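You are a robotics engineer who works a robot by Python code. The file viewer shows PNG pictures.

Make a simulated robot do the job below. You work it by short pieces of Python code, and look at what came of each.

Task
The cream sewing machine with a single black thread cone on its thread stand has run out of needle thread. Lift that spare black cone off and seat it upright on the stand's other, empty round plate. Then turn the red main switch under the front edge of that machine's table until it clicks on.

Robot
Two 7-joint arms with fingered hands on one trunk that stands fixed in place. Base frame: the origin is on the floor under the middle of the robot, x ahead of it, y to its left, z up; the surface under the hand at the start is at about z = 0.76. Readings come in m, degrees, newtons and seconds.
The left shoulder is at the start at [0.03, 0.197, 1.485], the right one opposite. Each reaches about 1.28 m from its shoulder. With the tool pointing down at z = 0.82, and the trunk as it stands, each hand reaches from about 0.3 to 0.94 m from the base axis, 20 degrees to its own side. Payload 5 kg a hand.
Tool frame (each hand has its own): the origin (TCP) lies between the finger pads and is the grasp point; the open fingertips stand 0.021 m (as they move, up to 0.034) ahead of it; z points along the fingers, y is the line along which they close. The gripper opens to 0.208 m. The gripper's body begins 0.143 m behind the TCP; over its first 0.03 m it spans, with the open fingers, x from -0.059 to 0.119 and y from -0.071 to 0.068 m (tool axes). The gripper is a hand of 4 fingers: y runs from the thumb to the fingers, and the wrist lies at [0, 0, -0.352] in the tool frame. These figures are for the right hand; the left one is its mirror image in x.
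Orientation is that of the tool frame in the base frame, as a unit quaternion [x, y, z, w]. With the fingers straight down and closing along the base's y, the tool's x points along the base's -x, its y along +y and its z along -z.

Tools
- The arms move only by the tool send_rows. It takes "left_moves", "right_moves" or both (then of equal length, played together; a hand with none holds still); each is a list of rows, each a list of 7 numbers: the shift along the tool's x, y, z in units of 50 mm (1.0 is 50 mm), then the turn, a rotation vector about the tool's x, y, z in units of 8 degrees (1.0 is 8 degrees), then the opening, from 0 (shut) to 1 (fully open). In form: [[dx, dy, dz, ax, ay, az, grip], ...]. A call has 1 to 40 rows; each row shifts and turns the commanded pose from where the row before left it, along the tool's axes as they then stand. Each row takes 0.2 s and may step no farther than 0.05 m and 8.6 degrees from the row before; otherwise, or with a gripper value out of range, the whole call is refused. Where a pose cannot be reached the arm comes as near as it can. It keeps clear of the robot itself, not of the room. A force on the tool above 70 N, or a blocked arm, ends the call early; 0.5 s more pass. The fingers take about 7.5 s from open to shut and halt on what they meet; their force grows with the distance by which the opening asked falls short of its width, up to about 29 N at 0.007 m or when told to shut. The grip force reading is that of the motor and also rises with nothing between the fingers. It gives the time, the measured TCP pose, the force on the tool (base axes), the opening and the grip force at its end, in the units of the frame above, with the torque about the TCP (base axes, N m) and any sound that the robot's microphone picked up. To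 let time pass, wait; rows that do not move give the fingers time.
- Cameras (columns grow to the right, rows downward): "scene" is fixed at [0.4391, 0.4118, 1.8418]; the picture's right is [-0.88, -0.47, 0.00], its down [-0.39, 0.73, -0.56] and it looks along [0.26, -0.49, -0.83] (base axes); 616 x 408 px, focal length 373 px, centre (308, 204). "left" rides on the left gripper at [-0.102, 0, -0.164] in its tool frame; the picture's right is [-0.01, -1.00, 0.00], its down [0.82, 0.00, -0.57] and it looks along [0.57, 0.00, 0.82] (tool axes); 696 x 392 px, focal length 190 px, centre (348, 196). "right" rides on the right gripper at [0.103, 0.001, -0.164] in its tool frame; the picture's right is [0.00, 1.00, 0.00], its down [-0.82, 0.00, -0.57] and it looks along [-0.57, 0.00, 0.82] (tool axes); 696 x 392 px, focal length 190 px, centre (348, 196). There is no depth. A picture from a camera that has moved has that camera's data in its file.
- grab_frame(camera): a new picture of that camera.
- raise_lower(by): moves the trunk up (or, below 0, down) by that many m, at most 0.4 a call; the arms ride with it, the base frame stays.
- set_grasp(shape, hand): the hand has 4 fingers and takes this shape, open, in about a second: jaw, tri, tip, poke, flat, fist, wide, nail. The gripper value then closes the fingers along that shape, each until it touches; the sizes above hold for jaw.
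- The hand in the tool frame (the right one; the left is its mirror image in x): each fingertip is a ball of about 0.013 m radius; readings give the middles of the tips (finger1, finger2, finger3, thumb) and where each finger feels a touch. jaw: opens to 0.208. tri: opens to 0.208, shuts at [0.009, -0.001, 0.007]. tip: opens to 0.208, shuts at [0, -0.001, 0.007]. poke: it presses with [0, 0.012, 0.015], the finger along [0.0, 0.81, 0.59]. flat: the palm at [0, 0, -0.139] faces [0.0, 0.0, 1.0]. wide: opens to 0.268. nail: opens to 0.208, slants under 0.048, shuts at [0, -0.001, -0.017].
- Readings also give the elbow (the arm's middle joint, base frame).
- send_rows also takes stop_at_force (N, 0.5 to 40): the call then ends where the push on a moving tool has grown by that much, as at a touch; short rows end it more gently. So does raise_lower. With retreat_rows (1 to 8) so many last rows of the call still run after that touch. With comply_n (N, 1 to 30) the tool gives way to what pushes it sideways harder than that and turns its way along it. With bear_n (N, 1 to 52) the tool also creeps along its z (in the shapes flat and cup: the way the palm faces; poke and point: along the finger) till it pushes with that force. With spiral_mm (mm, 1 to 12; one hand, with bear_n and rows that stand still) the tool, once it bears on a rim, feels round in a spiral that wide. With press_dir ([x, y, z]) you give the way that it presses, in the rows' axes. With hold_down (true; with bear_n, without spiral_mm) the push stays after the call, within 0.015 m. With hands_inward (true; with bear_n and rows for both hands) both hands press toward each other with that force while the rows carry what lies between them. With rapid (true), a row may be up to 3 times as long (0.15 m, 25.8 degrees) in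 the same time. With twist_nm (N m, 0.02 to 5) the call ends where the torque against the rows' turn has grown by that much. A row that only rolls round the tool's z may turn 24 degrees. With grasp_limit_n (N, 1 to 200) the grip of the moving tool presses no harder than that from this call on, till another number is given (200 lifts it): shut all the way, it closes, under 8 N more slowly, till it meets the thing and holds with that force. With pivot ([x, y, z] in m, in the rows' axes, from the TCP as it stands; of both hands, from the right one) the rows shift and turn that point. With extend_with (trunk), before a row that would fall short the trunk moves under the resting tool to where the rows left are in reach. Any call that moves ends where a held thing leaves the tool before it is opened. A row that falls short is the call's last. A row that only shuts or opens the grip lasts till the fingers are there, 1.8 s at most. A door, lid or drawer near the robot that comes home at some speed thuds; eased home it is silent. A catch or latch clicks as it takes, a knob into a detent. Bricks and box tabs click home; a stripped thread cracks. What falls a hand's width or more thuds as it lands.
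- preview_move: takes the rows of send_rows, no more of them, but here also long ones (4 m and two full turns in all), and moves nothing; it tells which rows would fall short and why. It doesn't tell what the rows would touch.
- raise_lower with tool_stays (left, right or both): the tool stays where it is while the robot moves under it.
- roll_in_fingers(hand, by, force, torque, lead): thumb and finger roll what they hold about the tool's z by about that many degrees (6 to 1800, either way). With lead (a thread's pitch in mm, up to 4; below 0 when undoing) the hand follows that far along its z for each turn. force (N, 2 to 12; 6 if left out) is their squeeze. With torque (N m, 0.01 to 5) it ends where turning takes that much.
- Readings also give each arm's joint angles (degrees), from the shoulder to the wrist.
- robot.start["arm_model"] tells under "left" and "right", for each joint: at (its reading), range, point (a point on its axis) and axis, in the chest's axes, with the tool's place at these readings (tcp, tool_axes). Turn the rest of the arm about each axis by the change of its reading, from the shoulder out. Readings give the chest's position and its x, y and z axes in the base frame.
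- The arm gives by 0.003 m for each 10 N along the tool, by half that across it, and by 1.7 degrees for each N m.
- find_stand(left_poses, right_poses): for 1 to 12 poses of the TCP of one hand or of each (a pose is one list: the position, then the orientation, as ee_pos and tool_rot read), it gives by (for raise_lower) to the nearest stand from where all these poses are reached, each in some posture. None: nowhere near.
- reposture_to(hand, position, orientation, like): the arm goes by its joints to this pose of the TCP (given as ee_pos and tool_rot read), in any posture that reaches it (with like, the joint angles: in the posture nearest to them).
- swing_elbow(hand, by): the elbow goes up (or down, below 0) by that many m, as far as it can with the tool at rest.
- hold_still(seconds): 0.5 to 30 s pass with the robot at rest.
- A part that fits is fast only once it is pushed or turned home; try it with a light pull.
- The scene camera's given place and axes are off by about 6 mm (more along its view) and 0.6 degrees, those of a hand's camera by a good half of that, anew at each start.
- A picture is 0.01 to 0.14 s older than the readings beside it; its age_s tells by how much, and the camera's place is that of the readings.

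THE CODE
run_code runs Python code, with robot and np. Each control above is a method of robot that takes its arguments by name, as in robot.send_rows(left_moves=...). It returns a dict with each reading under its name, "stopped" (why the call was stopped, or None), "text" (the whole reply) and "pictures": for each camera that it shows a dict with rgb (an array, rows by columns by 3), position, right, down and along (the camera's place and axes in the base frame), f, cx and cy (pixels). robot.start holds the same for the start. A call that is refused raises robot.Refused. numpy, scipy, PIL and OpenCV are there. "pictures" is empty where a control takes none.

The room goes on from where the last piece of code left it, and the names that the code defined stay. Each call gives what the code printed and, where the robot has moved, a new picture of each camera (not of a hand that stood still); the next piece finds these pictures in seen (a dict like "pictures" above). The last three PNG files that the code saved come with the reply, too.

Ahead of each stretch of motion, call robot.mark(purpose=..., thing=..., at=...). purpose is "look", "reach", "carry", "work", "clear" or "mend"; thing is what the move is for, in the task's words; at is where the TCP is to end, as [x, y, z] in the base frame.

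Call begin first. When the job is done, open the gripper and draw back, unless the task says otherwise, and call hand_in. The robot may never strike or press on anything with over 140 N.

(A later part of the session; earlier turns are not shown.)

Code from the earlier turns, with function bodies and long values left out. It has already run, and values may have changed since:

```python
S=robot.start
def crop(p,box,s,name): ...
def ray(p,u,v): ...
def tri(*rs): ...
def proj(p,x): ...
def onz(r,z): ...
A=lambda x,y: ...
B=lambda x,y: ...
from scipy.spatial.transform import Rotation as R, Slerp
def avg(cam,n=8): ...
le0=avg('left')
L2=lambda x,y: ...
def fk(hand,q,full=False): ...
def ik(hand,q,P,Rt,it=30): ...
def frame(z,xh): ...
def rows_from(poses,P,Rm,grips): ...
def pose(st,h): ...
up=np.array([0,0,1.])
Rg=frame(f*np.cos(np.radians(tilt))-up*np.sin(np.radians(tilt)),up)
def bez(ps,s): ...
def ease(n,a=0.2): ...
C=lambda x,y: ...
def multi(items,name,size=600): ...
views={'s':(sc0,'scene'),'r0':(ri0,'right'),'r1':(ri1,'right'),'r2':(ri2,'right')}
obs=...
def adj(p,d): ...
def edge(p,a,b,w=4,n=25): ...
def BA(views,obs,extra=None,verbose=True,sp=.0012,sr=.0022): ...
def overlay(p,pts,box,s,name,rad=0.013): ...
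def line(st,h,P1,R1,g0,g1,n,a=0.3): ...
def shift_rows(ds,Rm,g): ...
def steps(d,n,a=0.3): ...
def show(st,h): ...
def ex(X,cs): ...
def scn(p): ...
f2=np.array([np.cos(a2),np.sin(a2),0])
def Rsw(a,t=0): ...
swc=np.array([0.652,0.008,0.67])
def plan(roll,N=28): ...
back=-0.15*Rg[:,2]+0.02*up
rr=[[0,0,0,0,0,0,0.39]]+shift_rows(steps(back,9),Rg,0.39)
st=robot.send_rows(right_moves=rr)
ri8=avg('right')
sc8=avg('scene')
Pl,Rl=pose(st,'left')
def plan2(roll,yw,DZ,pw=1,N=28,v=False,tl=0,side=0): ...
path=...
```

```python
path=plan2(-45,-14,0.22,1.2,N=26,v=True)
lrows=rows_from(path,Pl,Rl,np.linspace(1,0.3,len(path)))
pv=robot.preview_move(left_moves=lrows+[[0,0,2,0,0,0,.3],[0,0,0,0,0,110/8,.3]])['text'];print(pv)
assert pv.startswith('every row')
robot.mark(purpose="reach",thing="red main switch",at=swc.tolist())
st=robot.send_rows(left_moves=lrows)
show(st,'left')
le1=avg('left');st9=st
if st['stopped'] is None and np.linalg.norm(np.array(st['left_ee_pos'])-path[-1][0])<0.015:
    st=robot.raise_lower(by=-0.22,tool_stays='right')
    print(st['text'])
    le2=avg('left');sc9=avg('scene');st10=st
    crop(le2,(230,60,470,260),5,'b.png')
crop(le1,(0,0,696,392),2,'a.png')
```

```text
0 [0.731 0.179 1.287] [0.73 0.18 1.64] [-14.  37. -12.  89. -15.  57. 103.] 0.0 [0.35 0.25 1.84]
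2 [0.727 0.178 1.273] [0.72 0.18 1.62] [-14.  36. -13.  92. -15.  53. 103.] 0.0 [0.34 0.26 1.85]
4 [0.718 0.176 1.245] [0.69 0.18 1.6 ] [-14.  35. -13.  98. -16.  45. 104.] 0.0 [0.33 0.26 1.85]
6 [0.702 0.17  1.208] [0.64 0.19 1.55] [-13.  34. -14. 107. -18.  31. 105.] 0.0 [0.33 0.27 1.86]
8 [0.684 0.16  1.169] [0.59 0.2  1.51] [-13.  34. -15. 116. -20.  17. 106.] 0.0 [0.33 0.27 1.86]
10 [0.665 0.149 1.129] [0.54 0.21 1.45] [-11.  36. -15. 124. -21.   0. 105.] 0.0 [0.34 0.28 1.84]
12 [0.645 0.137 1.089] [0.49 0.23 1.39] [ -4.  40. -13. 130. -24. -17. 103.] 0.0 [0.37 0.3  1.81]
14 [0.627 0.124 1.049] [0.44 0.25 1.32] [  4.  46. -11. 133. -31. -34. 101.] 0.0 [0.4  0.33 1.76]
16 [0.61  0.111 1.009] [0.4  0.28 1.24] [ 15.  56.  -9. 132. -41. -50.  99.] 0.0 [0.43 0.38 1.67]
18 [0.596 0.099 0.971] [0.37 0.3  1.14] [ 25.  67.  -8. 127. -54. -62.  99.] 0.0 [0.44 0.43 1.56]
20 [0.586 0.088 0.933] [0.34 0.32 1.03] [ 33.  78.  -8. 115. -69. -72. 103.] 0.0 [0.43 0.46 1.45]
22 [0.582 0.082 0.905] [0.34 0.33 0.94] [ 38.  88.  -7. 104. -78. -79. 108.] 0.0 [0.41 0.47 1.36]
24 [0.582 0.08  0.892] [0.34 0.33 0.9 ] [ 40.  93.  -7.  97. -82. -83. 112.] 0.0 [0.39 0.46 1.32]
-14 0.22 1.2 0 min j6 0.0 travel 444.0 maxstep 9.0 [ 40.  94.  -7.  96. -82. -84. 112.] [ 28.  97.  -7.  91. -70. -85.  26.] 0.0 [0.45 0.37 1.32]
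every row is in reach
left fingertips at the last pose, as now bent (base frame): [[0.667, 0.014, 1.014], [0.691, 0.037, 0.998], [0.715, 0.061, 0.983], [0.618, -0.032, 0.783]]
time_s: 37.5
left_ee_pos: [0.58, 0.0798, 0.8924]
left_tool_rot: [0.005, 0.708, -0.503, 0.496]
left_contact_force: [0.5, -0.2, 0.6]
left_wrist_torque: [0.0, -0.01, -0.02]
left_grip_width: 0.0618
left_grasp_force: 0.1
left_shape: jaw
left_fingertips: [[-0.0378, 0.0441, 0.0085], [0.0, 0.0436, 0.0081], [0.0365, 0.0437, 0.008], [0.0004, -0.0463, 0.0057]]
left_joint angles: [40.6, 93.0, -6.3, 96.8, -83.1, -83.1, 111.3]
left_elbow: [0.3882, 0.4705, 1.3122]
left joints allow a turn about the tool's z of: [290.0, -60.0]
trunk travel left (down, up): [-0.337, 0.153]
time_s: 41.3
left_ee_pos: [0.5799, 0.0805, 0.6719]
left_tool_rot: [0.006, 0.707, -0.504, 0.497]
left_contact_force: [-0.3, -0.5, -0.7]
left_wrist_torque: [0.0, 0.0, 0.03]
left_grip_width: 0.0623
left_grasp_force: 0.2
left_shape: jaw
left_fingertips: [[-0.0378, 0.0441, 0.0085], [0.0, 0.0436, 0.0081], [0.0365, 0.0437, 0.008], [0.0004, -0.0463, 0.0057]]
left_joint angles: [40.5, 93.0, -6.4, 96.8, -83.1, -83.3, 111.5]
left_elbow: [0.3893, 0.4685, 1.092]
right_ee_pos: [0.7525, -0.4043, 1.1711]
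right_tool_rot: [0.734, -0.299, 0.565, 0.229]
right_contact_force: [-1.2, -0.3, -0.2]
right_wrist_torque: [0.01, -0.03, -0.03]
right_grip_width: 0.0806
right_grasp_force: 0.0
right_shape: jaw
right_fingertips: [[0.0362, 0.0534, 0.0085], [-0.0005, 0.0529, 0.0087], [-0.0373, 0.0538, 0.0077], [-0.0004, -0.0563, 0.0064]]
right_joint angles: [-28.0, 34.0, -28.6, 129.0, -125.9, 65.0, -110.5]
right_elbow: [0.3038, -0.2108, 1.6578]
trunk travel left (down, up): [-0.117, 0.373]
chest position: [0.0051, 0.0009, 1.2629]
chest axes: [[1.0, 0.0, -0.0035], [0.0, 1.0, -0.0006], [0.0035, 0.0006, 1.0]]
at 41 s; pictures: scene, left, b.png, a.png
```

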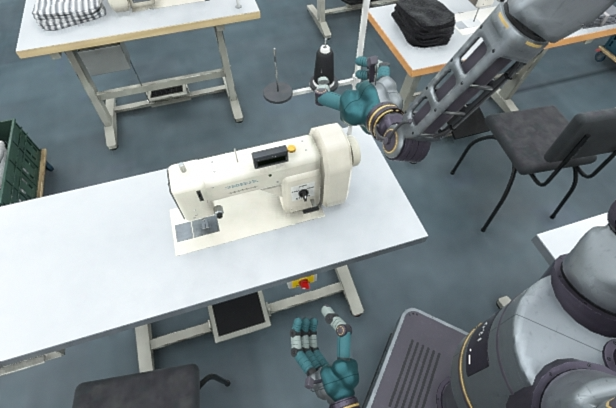

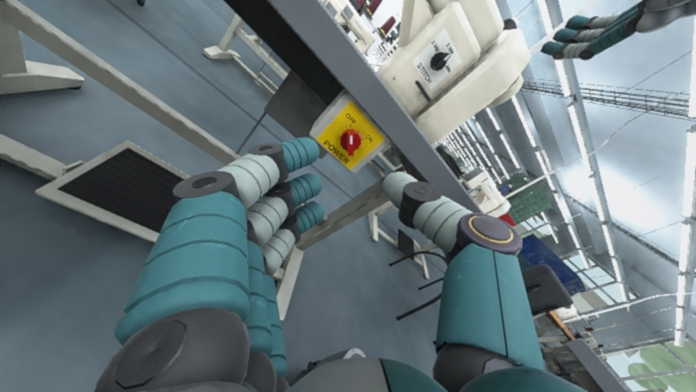

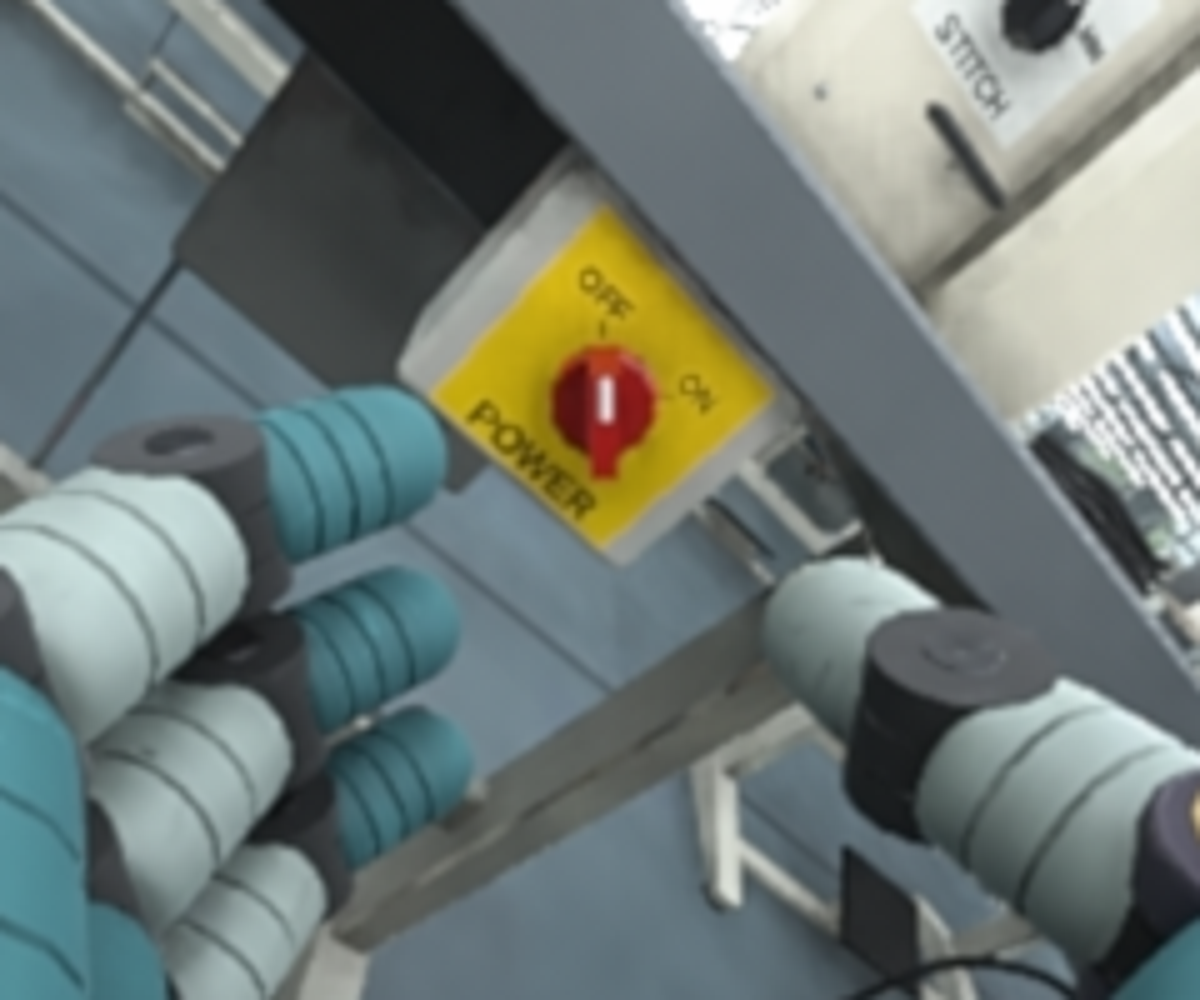

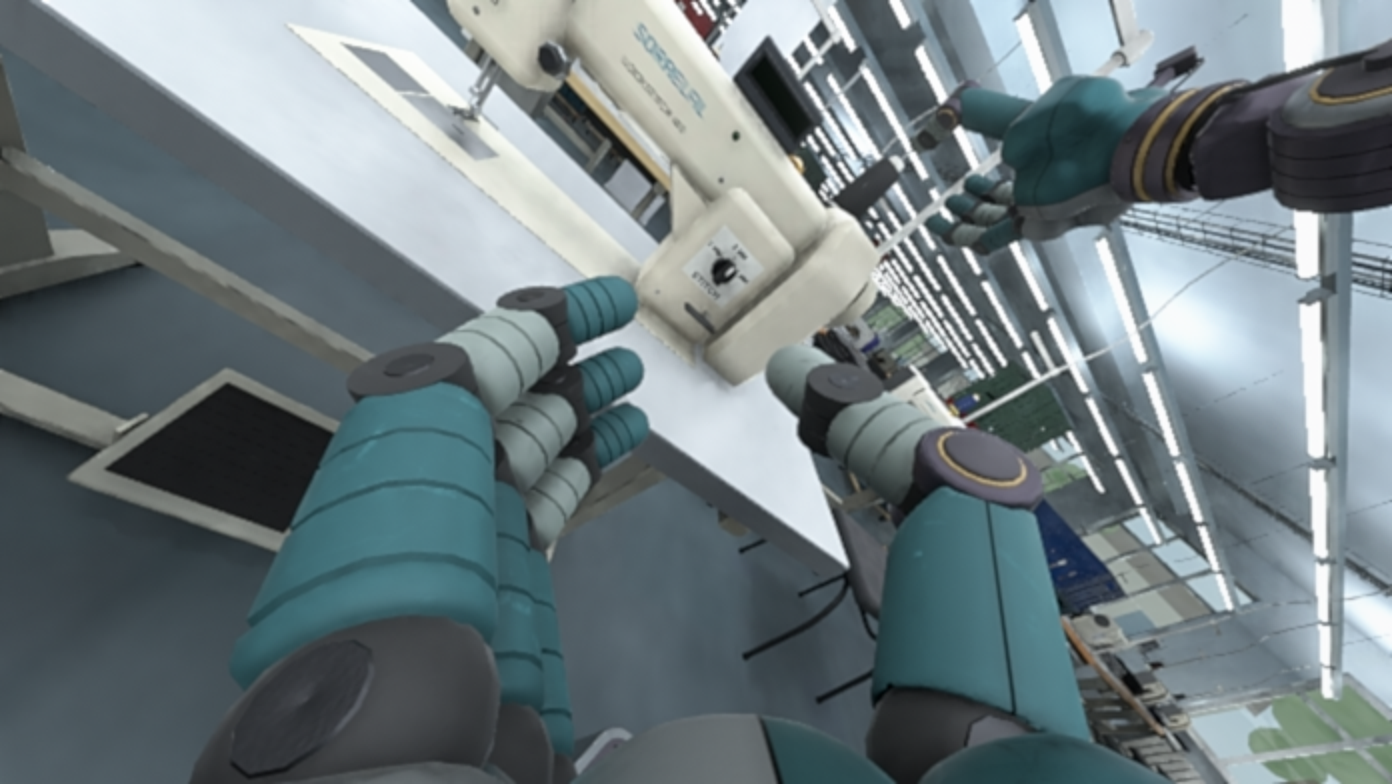

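```python
multi([(le2,(350,135),45),(sc9,(303,283),22)],'a.png',720)
P_,R_=pose(st10,'left');tipsL=P_+np.array(st10['left_fingertips'])@R_.T
overlay(le2,tipsL,(230,110,470,250),6,'b.png')
overlay(scn(sc9),tipsL,(270,260,370,350),11,'c.png')
for s_,p_ in [(S,le0),(st9,le1),(st10,le2)]:
    P_,R_=pose(s_,'left');print(R_.T@(p_['position']-P_),R_.T@p_['along'],R_.T@p_['right'])
```

```text
[-0.1054  0.0005 -0.1646] [ 0.5712 -0.0021  0.8208] [-0.0022 -1.     -0.0011]
[-0.1026  0.002  -0.1627] [ 0.5718 -0.002   0.8204] [-0.0044 -1.      0.0007]
[-0.1029  0.0013 -0.1623] [ 0.571  -0.0015  0.8209] [-0.0061 -1.      0.0024]
at 41 s; pictures: a.png, b.png, c.png
```

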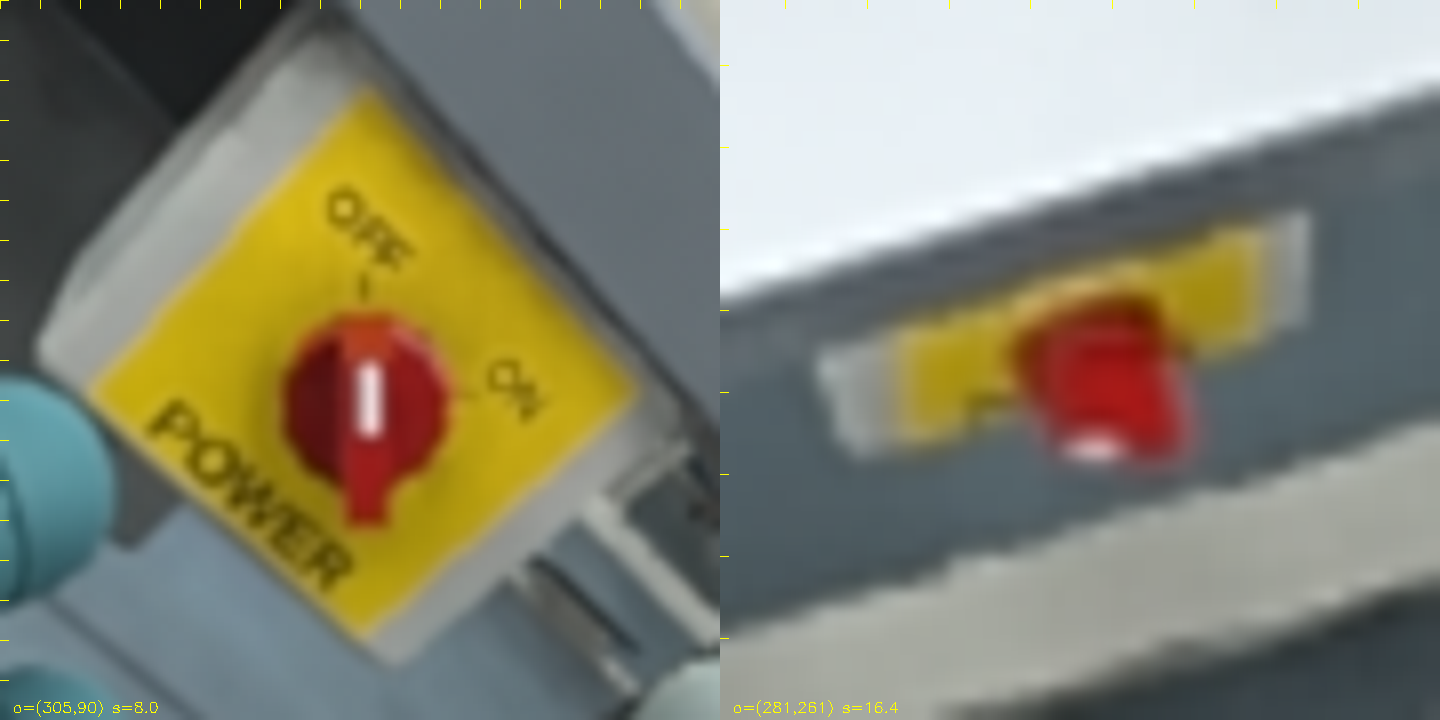

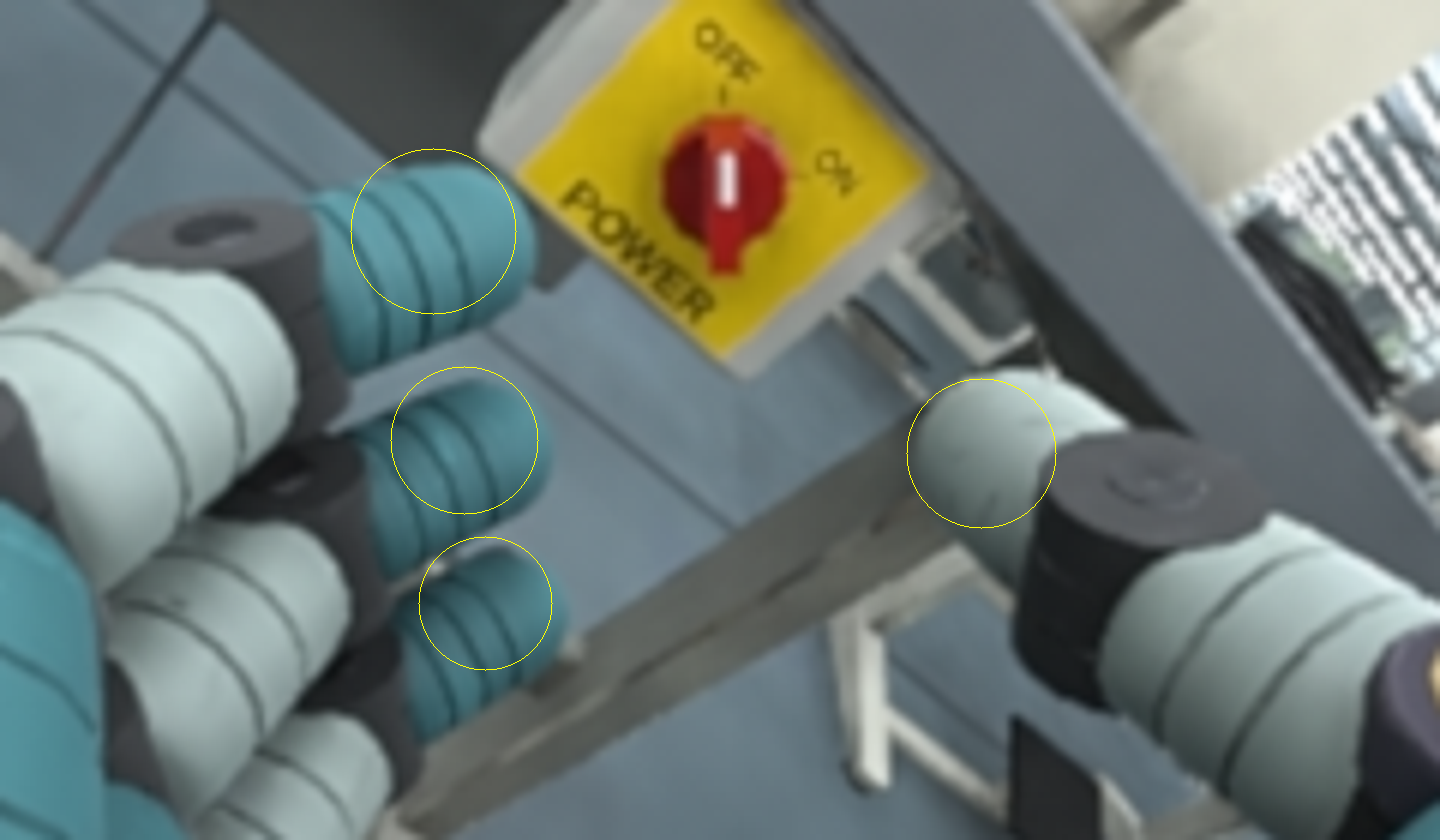

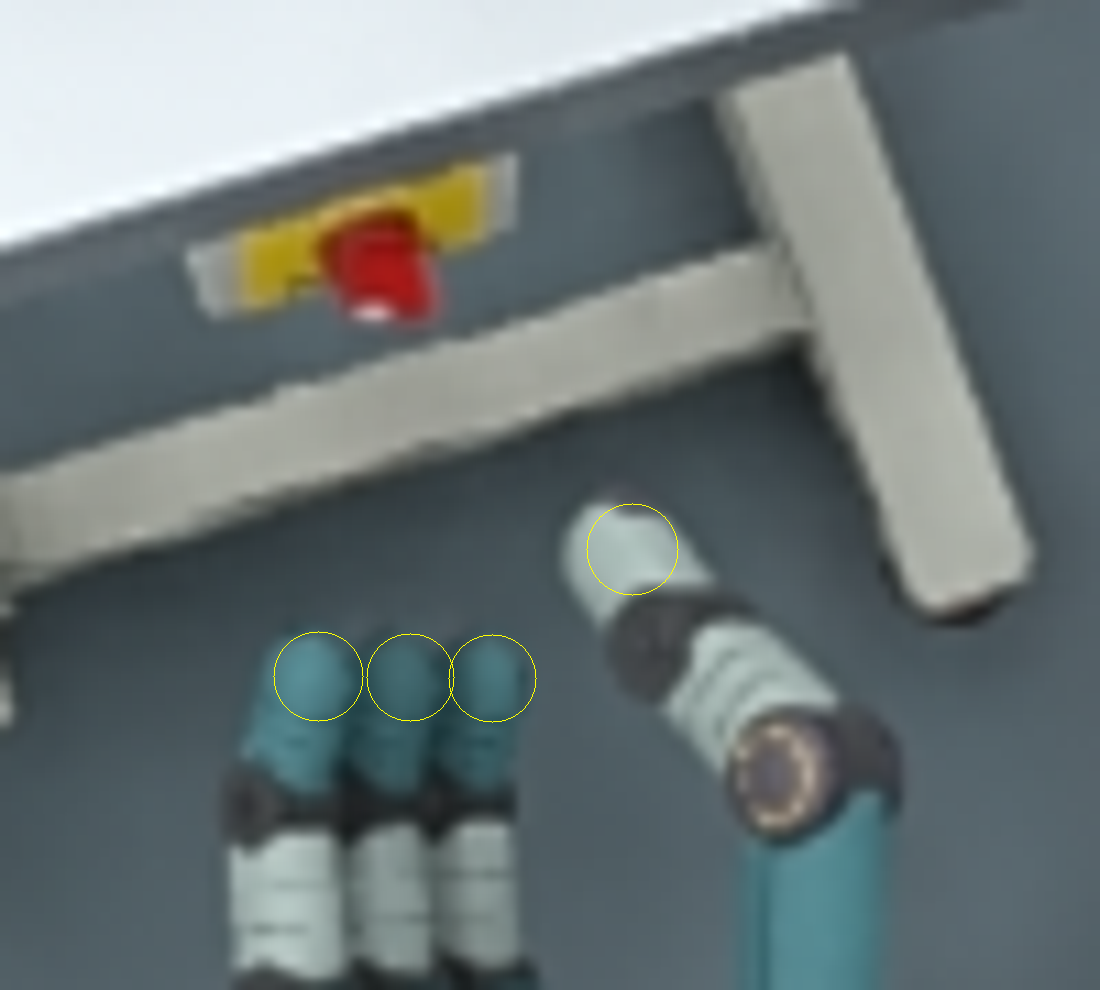

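```python
multi([(sc9,(270,175),15),(le0,(513,54),15),(le1,(368,68),15),(sc9,(177,254),15),(le1,(146,13),12),(sc9,(427,237),15),(le1,(423,285),15),(sc9,(303,193),20),(le1,(362,135),25),(le2,(438,60),36),(le0,(491,90),20)],'a.png',360)
```

```text
at 41 s; pictures: a.png
```

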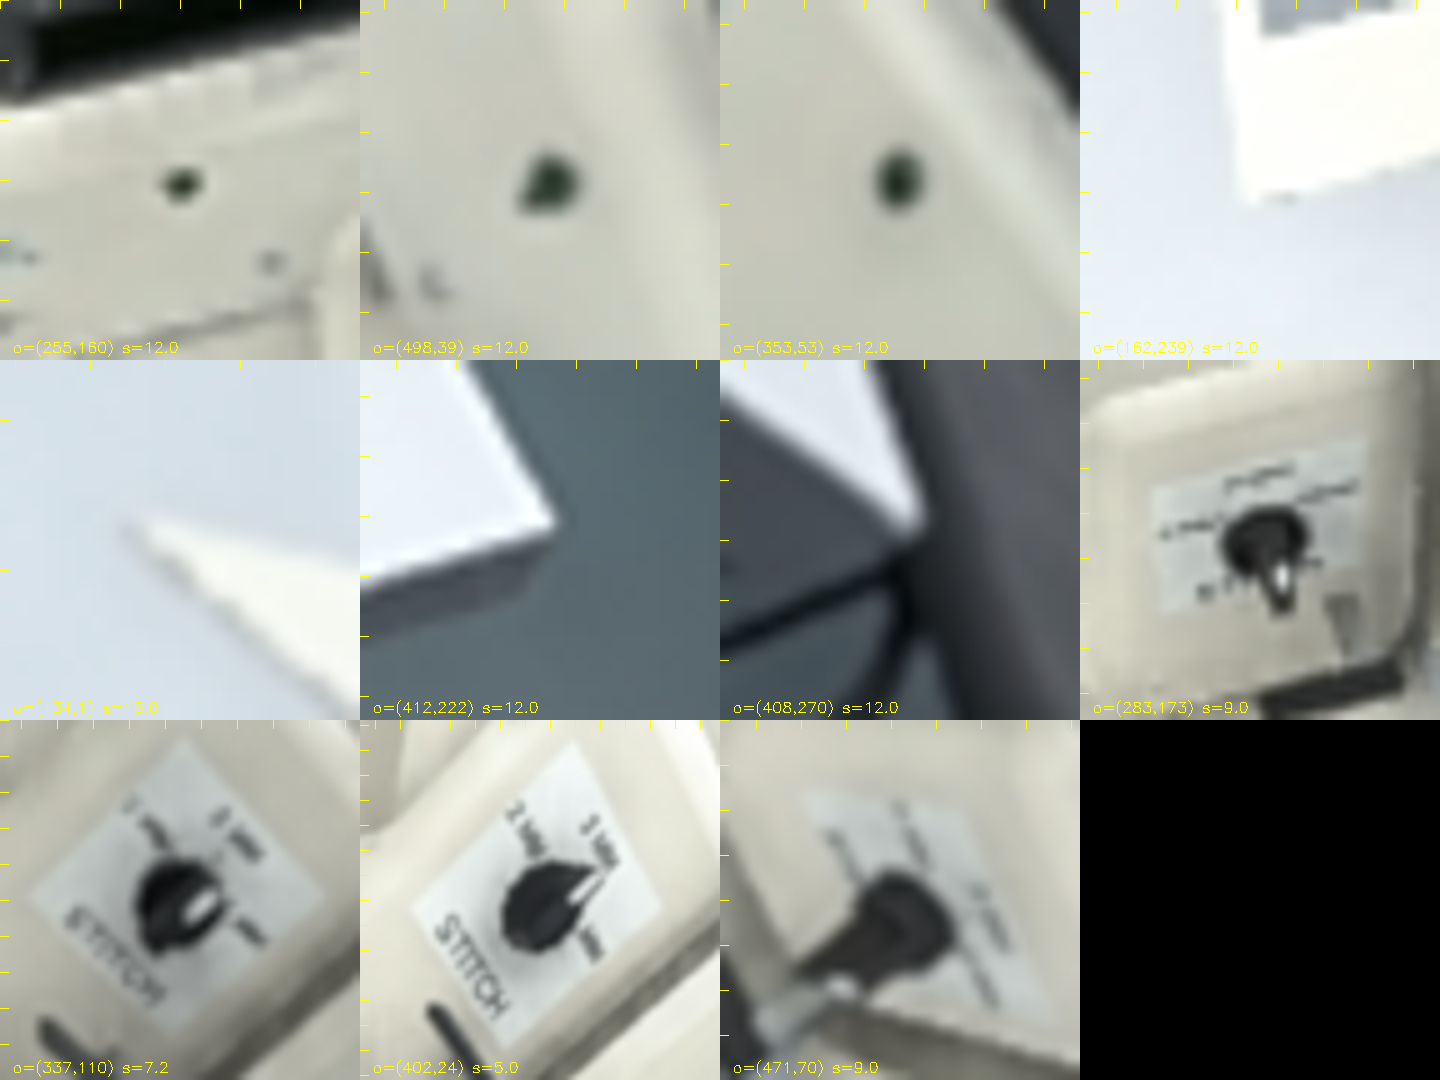

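```python
views.update({'l0':(le0,'left'),'l1':(le1,'left'),'l2':(le2,'left')})
k=720/44
obs['fc']['l1']=(408+203/12,270+178/12);obs['fc']['s']=(412+198/12,222+166/12)
obs['lamp']={'s':(255+182/12,160+185/12),'l0':(498+190/12,39+185/12),'l1':(353+178/12,53+181/12)}
obs['bed']={'s':(162+162/12,239+206/12),'l1':(134+122/15,1+158/15)}
obs['sTL']={'s':(283+70/9,173+128/9),'l1':(337+186/7.2,110+15/7.2),'l2':(402+214/5,24+20/5),'l0':(471+243/9,70+88/9)}
obs['sBL']={'s':(283+80/9,173+255/9),'l1':(337+27/7.2,110+176/7.2),'l2':(402+50/5,24+187/5),'l0':(471+80/9,70+70/9)}
obs['sTR']={'s':(283+288/9,173+75/9),'l1':(337+327/7.2,110+174/7.2),'l2':(402+302/5,24+188/5)}
obs['mark']={'s':(281+374/k,261+448/k),'l2':(305+370/8,90+399/8),'l0':(374+308/17.5,97+373/17.5)}
obs['yBL']={'s':(281+180/k,261+450/k),'l2':(305+86/8,90+393/8)}
obs['yBR']={'s':(281+535/k,261+338/k),'l2':(305+362/8,90+641/8)}
PL,RL=pose(st10,'left');tipsL=PL+np.array(st10['left_fingertips'])@RL.T
def ex2(X,cs):
    r=ex(X,cs)
    r+=[(X['yBL'][2]-X['yBR'][2])/.0005,((X['yBL']-X['yBR'])@f2)/.0005]
    for t,uv in zip(tipsL[:3],[(230+451/6,110+248/6),(230+478/6,110+455/6),(230+499/6,110+617/6)]): r+=list((proj(cs['l2'],t)-uv)/1.0)
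    for t,uv in zip(tipsL,[(270+309/11,260+676/11),(270+395/11,260+674/11),(270+480/11,260+676/11),(270+612/11,260+545/11)]): r+=list((proj(cs['s'],t)-uv)/0.8)
    return r
D,X,cs=BA(views,obs,ex2)
c2=cs['l2']
def onp(r,x0,n):
    o,d=r;return o+d*((x0-o)@n)/(d@n)
T=lambda x:RL.T@(x-PL)
cor=[onp(ray(c2,305+u/8,90+v/8),X['yBL'],f2) for u,v in [(86,393),(362,641),(640,392),(368,86)]]
print('plate',[T(c) for c in cor],'centre',T(np.mean(cor,0)),np.mean(cor,0))
print('mark',T(X['mark']))
for n,(u,v) in dict(top=(370,359),bot=(367,528),botL=(345,520),botR=(388,520),markend=(370,438)).items(): print(n,T(onp(ray(c2,305+u/8,90+v/8),X['mark'],f2)))
for n,(u,v) in dict(L=(281,400),R=(452,400),top=(367,312),off=(364,287),on=(467,396)).items(): print(n,T(onp(ray(c2,305+u/8,90+v/8),X['yBL'],f2)))
print('edge',T(X['fc'])[2])
```

```text
cost 33.82548343221158
left [-0.003  -0.0037  0.0027] [-0.4711 -0.0991  0.0138]
right [ 0.0046  0.0035 -0.0016] [0.0977 0.0751 0.056 ]
scene [-0.01    0.0058  0.0059] [0.3511 0.9109 0.6438]
s [-0.0004  0.0002  0.0002] [0.0154 0.04   0.0283]
r0 [ 0.0003  0.0002 -0.0002] [-0.0185  0.0996  0.0604]
r1 [ 0.     -0.0003 -0.0012] [0.0221 0.0912 0.0547]
r2 [0.0001 0.0008 0.0006] [ 0.0144 -0.1721 -0.0926]
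r3 [ 0.0002 -0.0003  0.0005] [-0.0038 -0.0077 -0.0144]
l0 [-0.0007  0.0001  0.0008] [-0.0704 -0.0821 -0.0433]
l1 [ 0.0001 -0.0002  0.0001] [ 0.0201  0.0149 -0.0603]
l2 [ 0.0001 -0.0004 -0.0006] [-0.018   0.0528  0.1056]
p1 [ 0.9688 -0.4031  1.2014] [0.0016 0.0012 0.0014] {'s': [-0.0, -0.2], 'r0': [0.3, 0.2], 'r1': [-0.1, -0.1], 'r2': [0.1, 0.3], 'r3': [-0.0, -0.1]}
p2 [ 0.8585 -0.5124  1.2015] [0.0013 0.0012 0.0014] {'s': [-0.1, 0.2], 'r0': [0.1, -0.0], 'r1': [0.3, -0.2], 'r2': [0.1, -0.1], 'r3': [-0.1, -0.0]}
b2 [ 0.8585 -0.5124  1.051 ] [0.0013 0.0012 0.0018] {'s': [-0.3, 0.3], 'r0': [-0.1, -0.1], 'r1': [-0.3, 0.1]}
hole [ 0.9691 -0.4031  1.1764] [0.0017 0.0012 0.0015] {'s': [0.1, -0.1], 'r0': [-0.0, 0.3], 'r1': [-0.1, 0.1], 'r2': [-0.2, 0.0], 'r3': [0.1, 0.1]}
tc [ 0.7494 -0.6931  0.7617] [0.0018 0.0025 0.002 ] {'s': [-0.7, 0.5], 'r0': [-0.6, -0.4], 'r1': [-0.0, 0.1]}
fc [ 0.3637 -0.304   0.7616] [0.0013 0.0018 0.002 ] {'s': [-0.5, -0.0], 'r1': [0.2, -0.0], 'l1': [0.2, -0.2]}
yel [ 0.8267 -0.2325  1.021 ] [0.0014 0.0012 0.0019] {'s': [0.2, 0.1], 'r0': [-0.1, -0.0], 'r1': [-0.1, 0.2]}
oc [ 0.6753 -1.0904  0.7865] [0.0021 0.0079 0.0056] {'s': [1.2, -0.5], 'r0': [0.5, -0.1], 'r2': [-0.4, -0.2]}
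lamp [ 0.8482 -0.1399  0.9836] [0.0011 0.0012 0.0016] {'s': [0.1, -0.1], 'l0': [-0.1, -0.0], 'l1': [-0.1, -0.1]}
bed [1.0562 0.1336 0.7579] [0.0026 0.0016 0.0029] {'s': [0.0, -0.0], 'l1': [-0.0, -0.0]}
sTL [ 0.8011 -0.1738  0.9158] [0.001  0.0012 0.0015] {'s': [0.1, -0.3], 'l1': [-0.2, 0.0], 'l2': [0.0, -0.0], 'l0': [-0.1, 0.0]}
sBL [ 0.8005 -0.1734  0.8395] [0.001  0.0013 0.0015] {'s': [-0.2, -0.1], 'l1': [0.1, -0.1], 'l2': [0.1, 0.2], 'l0': [-0.2, -0.1]}
sTR [ 0.7465 -0.227   0.9158] [0.0012 0.0016 0.0015] {'s': [-0.5, -0.1], 'l1': [0.0, 0.3], 'l2': [0.2, 0.1]}
mark [0.6578 0.0175 0.6843] [0.001  0.0014 0.001 ] {'s': [-0.0, 0.1], 'l2': [-0.0, -0.0], 'l0': [0.3, 0.1]}
yBL [0.7009 0.0188 0.64  ] [0.0011 0.0014 0.0011] {'s': [0.3, -0.3], 'l2': [-0.1, -0.1]}
yBR [ 0.6471 -0.0342  0.6401] [0.001  0.0016 0.0011] {'s': [-0.0, 0.2], 'l2': [0.0, 0.1]}
plate [array([-0.0082,  0.0536,  0.1284]), array([0.0447, 0.0003, 0.129 ]), array([-0.0087, -0.0523,  0.1291]), array([-0.0614,  0.0004,  0.1285])] centre [-0.0084  0.0005  0.1288] [ 0.674  -0.0076  0.6776]
mark [-0.0172 -0.0001  0.0995]
top [-0.0241 -0.0001  0.0995]
bot [0.0065 0.     0.0996]
botL [0.005  0.004  0.0996]
botR [ 0.005  -0.0037  0.0996]
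markend [-0.0103 -0.0003  0.0995]
L [-0.007   0.0164  0.1287]
R [-0.007  -0.0164  0.1289]
top [-0.0236  0.0001  0.1287]
off [-0.0281  0.0007  0.1287]
on [-0.0078 -0.0192  0.1289]
edge 0.12562159890500357
at 41 s; pictures: none, as the robot has not moved
```

```python
dt=np.array([-0.0085,0.0003,0.0995])
robot.mark(purpose="reach",thing="red main switch",at=(PL+RL@dt).tolist())
st=robot.send_rows(left_moves=shift_rows(steps(dt,9),np.eye(3),np.linspace(.3,.13,10)[1:]))
show(st,'left')
le3=avg('left');sc10=avg('scene');st11=st
crop(le3,(270,110,430,250),7,'a.png')
crop(sc10,(270,255,350,335),11,'b.png')
```

```text
time_s: 43.6
left_ee_pos: [0.6536, 0.0115, 0.6776]
left_tool_rot: [0.002, 0.706, -0.504, 0.498]
left_contact_force: [0.1, 0.6, -0.2]
left_wrist_torque: [0.01, -0.01, 0.02]
left_grip_width: 0.0292
left_grasp_force: 0.1
left_shape: jaw
left_fingertips: [[-0.0371, 0.0266, 0.0083], [0.0002, 0.0258, 0.0074], [0.0372, 0.0263, 0.0083], [-0.0005, -0.0277, 0.0048]]
left_joint angles: [35.1, 94.9, 0.1, 92.8, -77.1, -77.7, 113.0]
left_elbow: [0.4151, 0.4221, 1.0941]
left joints allow a turn about the tool's z of: [310.0, -60.0]
trunk travel left (down, up): [-0.117, 0.373]
at 44 s; pictures: scene, left, a.png, b.png
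```

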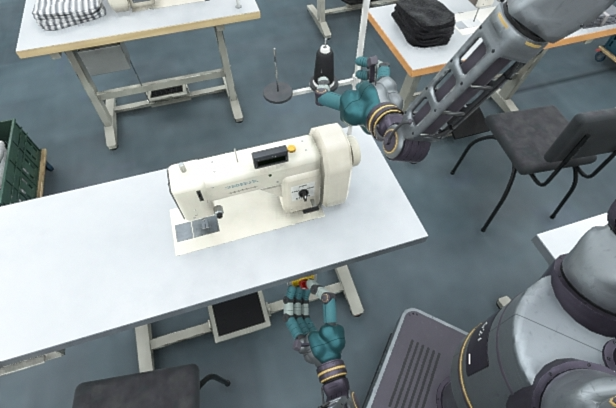

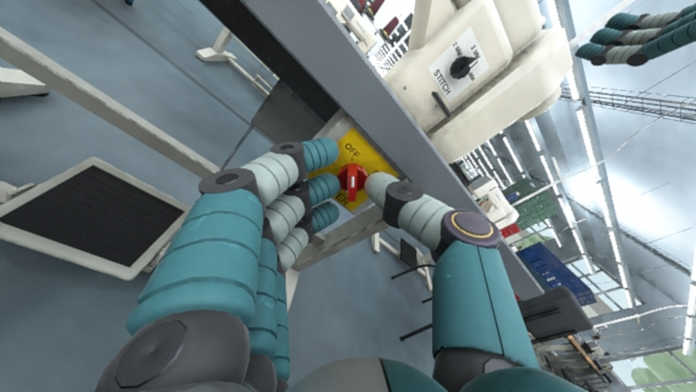

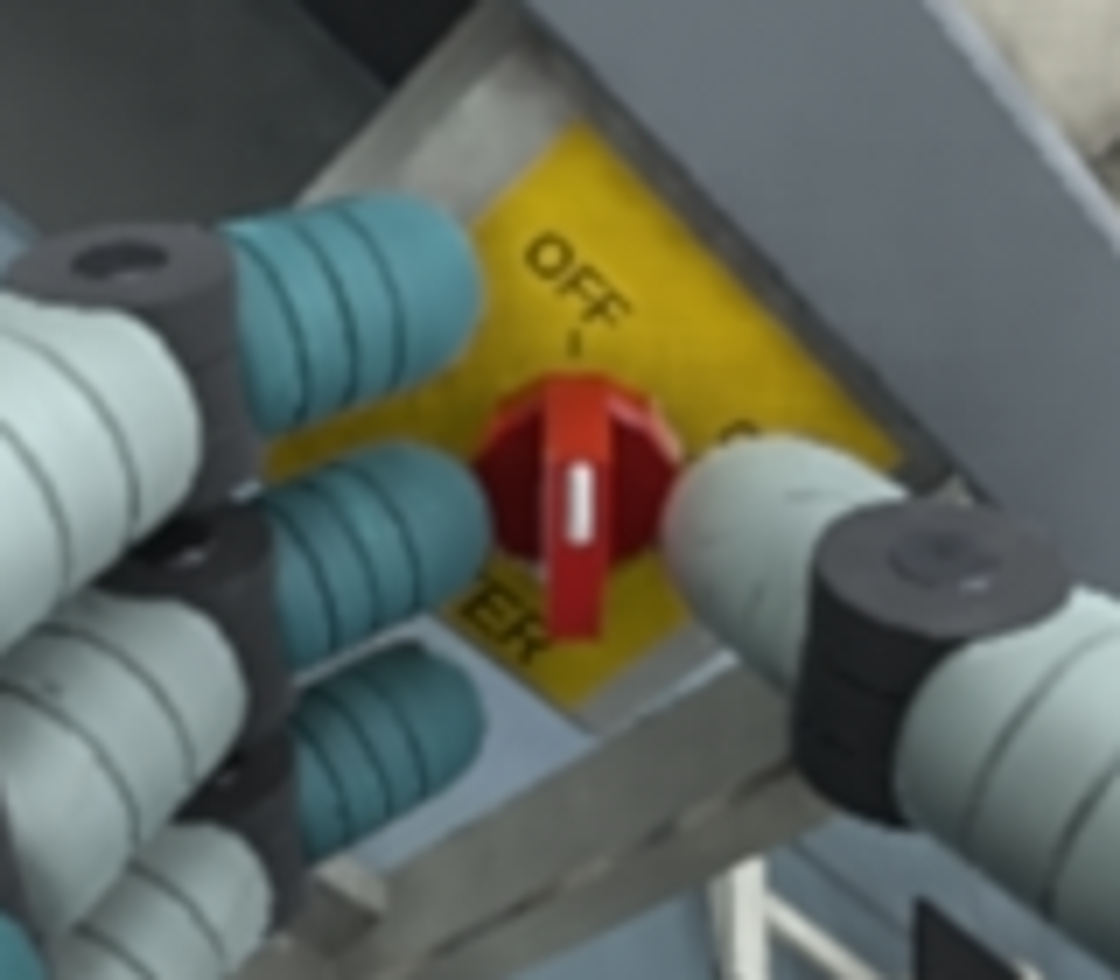

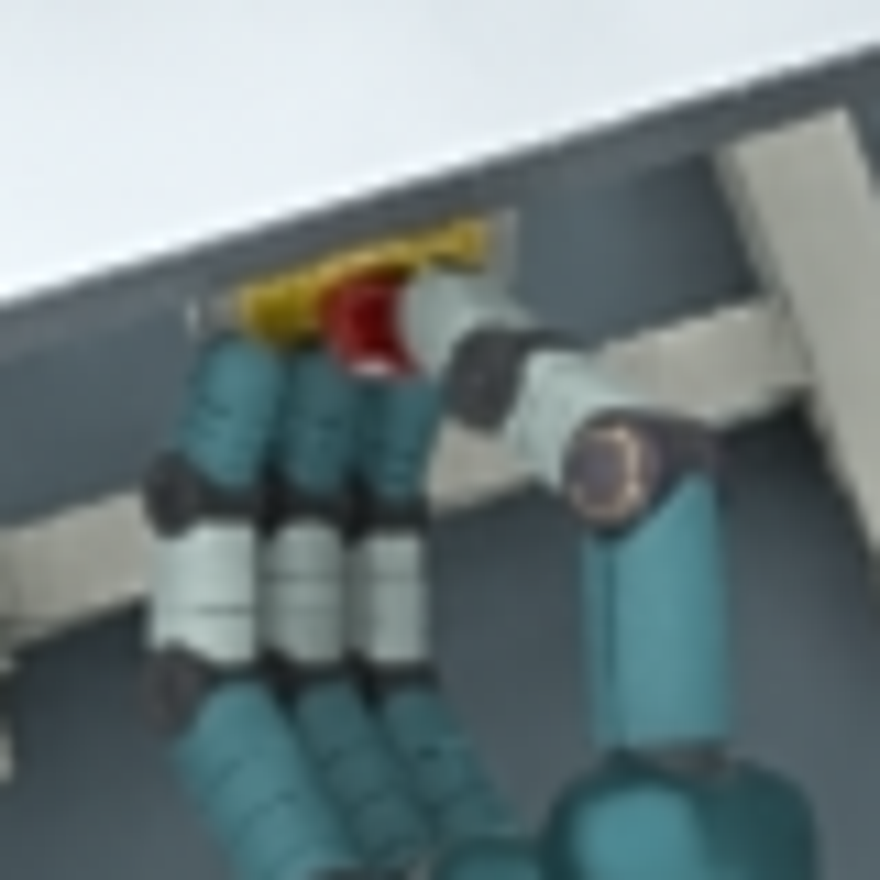

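```python
robot.mark(purpose="work",thing="red main switch",at=st['left_ee_pos'])
st=robot.send_rows(left_moves=[[0,0,0,0,0,0,0.0]]*2,grasp_limit_n=22)
show(st,'left')
le4=avg('left');st12=st
crop(le4,(270,110,430,250),6,'a.png')
```

```text
time_s: 45.5
left_ee_pos: [0.6517, 0.0138, 0.6777]
left_tool_rot: [-0.001, 0.709, -0.499, 0.497]
left_contact_force: [-4.0, 3.6, 2.7]
left_mean force: [-2.39, 2.79, 0.52]
left_wrist_torque: [0.19, 0.18, 0.33]
left_grip_width: 0.0014
left_grasp_force: 21.7
left_shape: jaw
left_fingertips: [[-0.0367, 0.0026, 0.0036], [-0.0003, 0.0191, 0.0087], [0.0369, 0.0042, 0.005], [-0.0006, -0.0178, 0.0055]]
left_touch: [-, [0.0002, 0.0156, 0.0223], -, [-0.0001, -0.0041, 0.0058]]
left_joint angles: [35.2, 94.6, 0.1, 93.6, -76.4, -77.5, 112.3]
left_elbow: [0.4148, 0.4243, 1.0925]
left joints allow a turn about the tool's z of: [310.0, -60.0]
trunk travel left (down, up): [-0.117, 0.373]
at 46 s; pictures: scene, left, a.png
```

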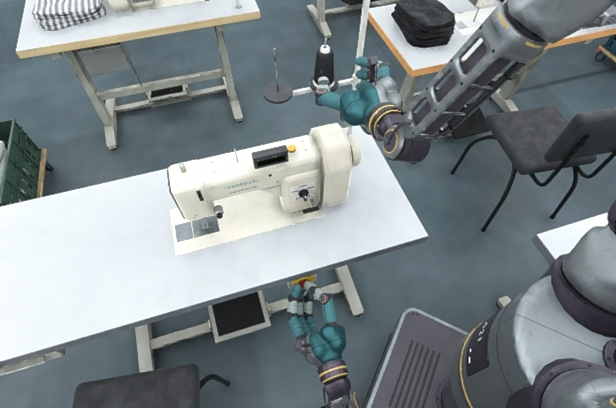

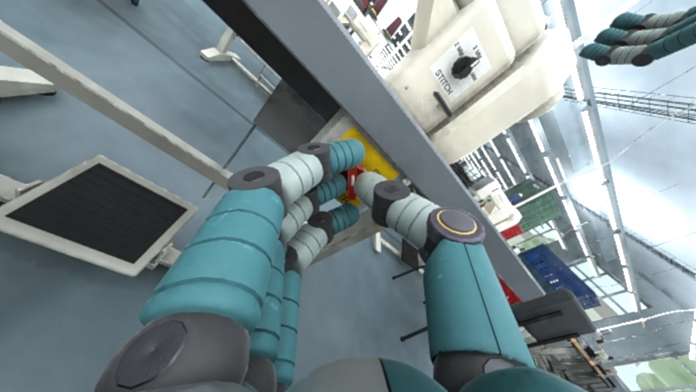

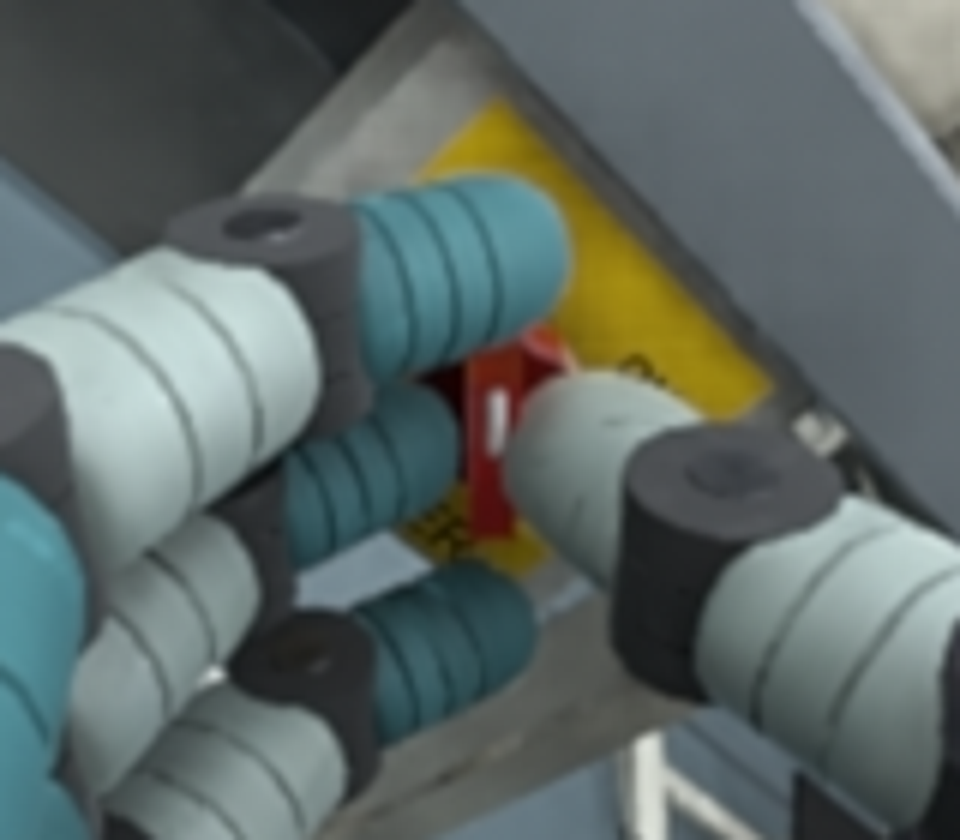

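```python
st=robot.send_rows(left_moves=[[0,0,-0.003/.05,0,0,0,0.0],[0,0,0,0,0,0,0.0],[0,0,0,0,0,0,0.0]])
show(st,'left')
le5=avg('left');st13=st
crop(le5,(270,110,430,250),6,'a.png')
```

```text
time_s: 46.2
left_ee_pos: [0.6515, 0.0139, 0.6779]
left_tool_rot: [-0.001, 0.709, -0.499, 0.498]
left_contact_force: [-1.5, -2.2, 2.0]
left_mean force: [-1.69, -1.69, 2.69]
left_wrist_torque: [0.16, 0.18, 0.25]
left_grip_width: 0.001
left_grasp_force: 22.1
left_shape: jaw
left_fingertips: [[-0.0367, 0.0026, 0.0036], [-0.0003, 0.0186, 0.0101], [0.0369, 0.0042, 0.005], [-0.0002, -0.0162, 0.006]]
left_touch: [-, [-0.0004, 0.0166, 0.023], -, [0.0003, -0.0039, 0.0054]]
left_joint angles: [35.3, 94.5, 0.1, 93.6, -76.6, -77.5, 112.4]
left_elbow: [0.4174, 0.4265, 1.0977]
left joints allow a turn about the tool's z of: [310.0, -60.0]
trunk travel left (down, up): [-0.117, 0.373]
at 46 s; pictures: scene, a.png
```

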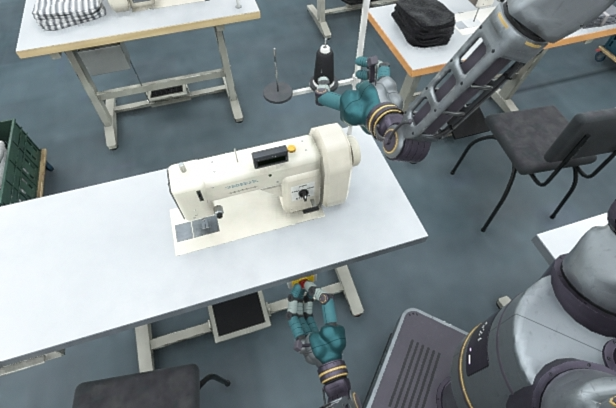

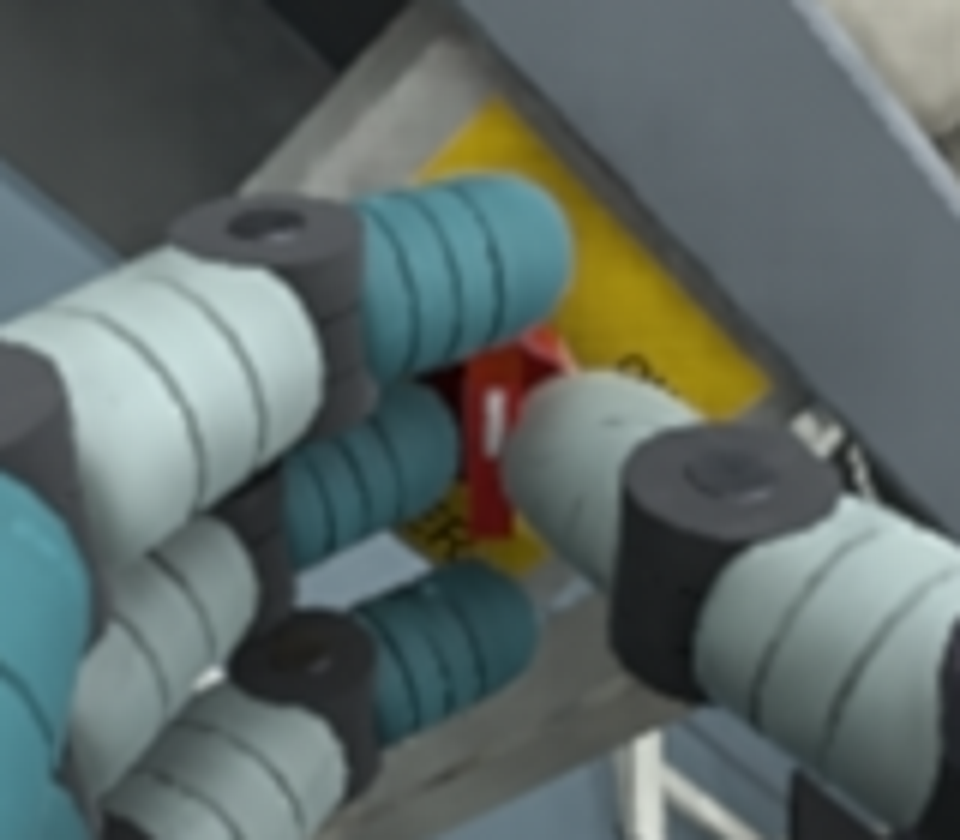

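```python
ang=np.diff(np.r_[0,ease(18,0.2)])*90
rows=[[0,0,(-0.0005/.05 if i<3 else 0),0,0,float(a/8),0.0] for i,a in enumerate(ang)]
st=robot.send_rows(left_moves=rows,twist_nm=0.7)
print(st['text'])
le6=avg('left');sc11=avg('scene');st14=st
crop(le6,(270,110,430,250),6,'a.png')
crop(sc11,(220,130,340,220),8,'b.png')
print('torque about axis',np.array(st['left_wrist_torque'])@f2)
```

```text
time_s: 50.1
left_ee_pos: [0.6499, 0.0125, 0.6763]
left_tool_rot: [0.501, 0.496, -0.002, 0.709]
left_contact_force: [2.2, -4.2, -0.2]
left_wrist_torque: [-0.12, -0.05, 0.21]
left_grip_width: 0.0
left_grasp_force: 22.3
left_shape: jaw
left_fingertips: [[-0.0371, 0.001, 0.0044], [-0.0003, 0.0186, 0.0101], [0.0367, 0.0031, 0.0046], [0.0002, -0.0166, 0.0052]]
left_touch: [-, [-0.0006, 0.0175, 0.0239], -, [-0.0004, -0.0031, 0.006]]
left_joint angles: [28.3, 95.5, -6.8, 92.7, -71.1, -85.2, 24.8]
left_elbow: [0.4419, 0.3826, 1.106]
right_ee_pos: [0.7524, -0.4042, 1.171]
right_tool_rot: [0.734, -0.3, 0.564, 0.229]
right_contact_force: [-0.1, -0.4, -0.4]
right_wrist_torque: [-0.01, 0.01, -0.01]
right_grip_width: 0.0806
right_grasp_force: 0.1
right_shape: jaw
right_fingertips: [[0.0362, 0.0534, 0.0085], [-0.0005, 0.0529, 0.0087], [-0.0373, 0.0538, 0.0077], [-0.0004, -0.0563, 0.0064]]
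right_joint angles: [-27.9, 34.2, -28.6, 129.0, -126.0, 65.1, -110.3]
right_elbow: [0.307, -0.2104, 1.6615]
left joints allow a turn about the tool's z of: [220.0, -150.0]
trunk travel left (down, up): [-0.117, 0.373]
chest position: [0.0055, 0.0002, 1.2629]
chest axes: [[1.0, 0.0001, -0.0042], [-0.0001, 1.0, 0.0], [0.0042, 0.0, 1.0]]
heard: click
torque about axis -0.04850974722348756
at 50 s; pictures: scene, left, a.png, b.png
```

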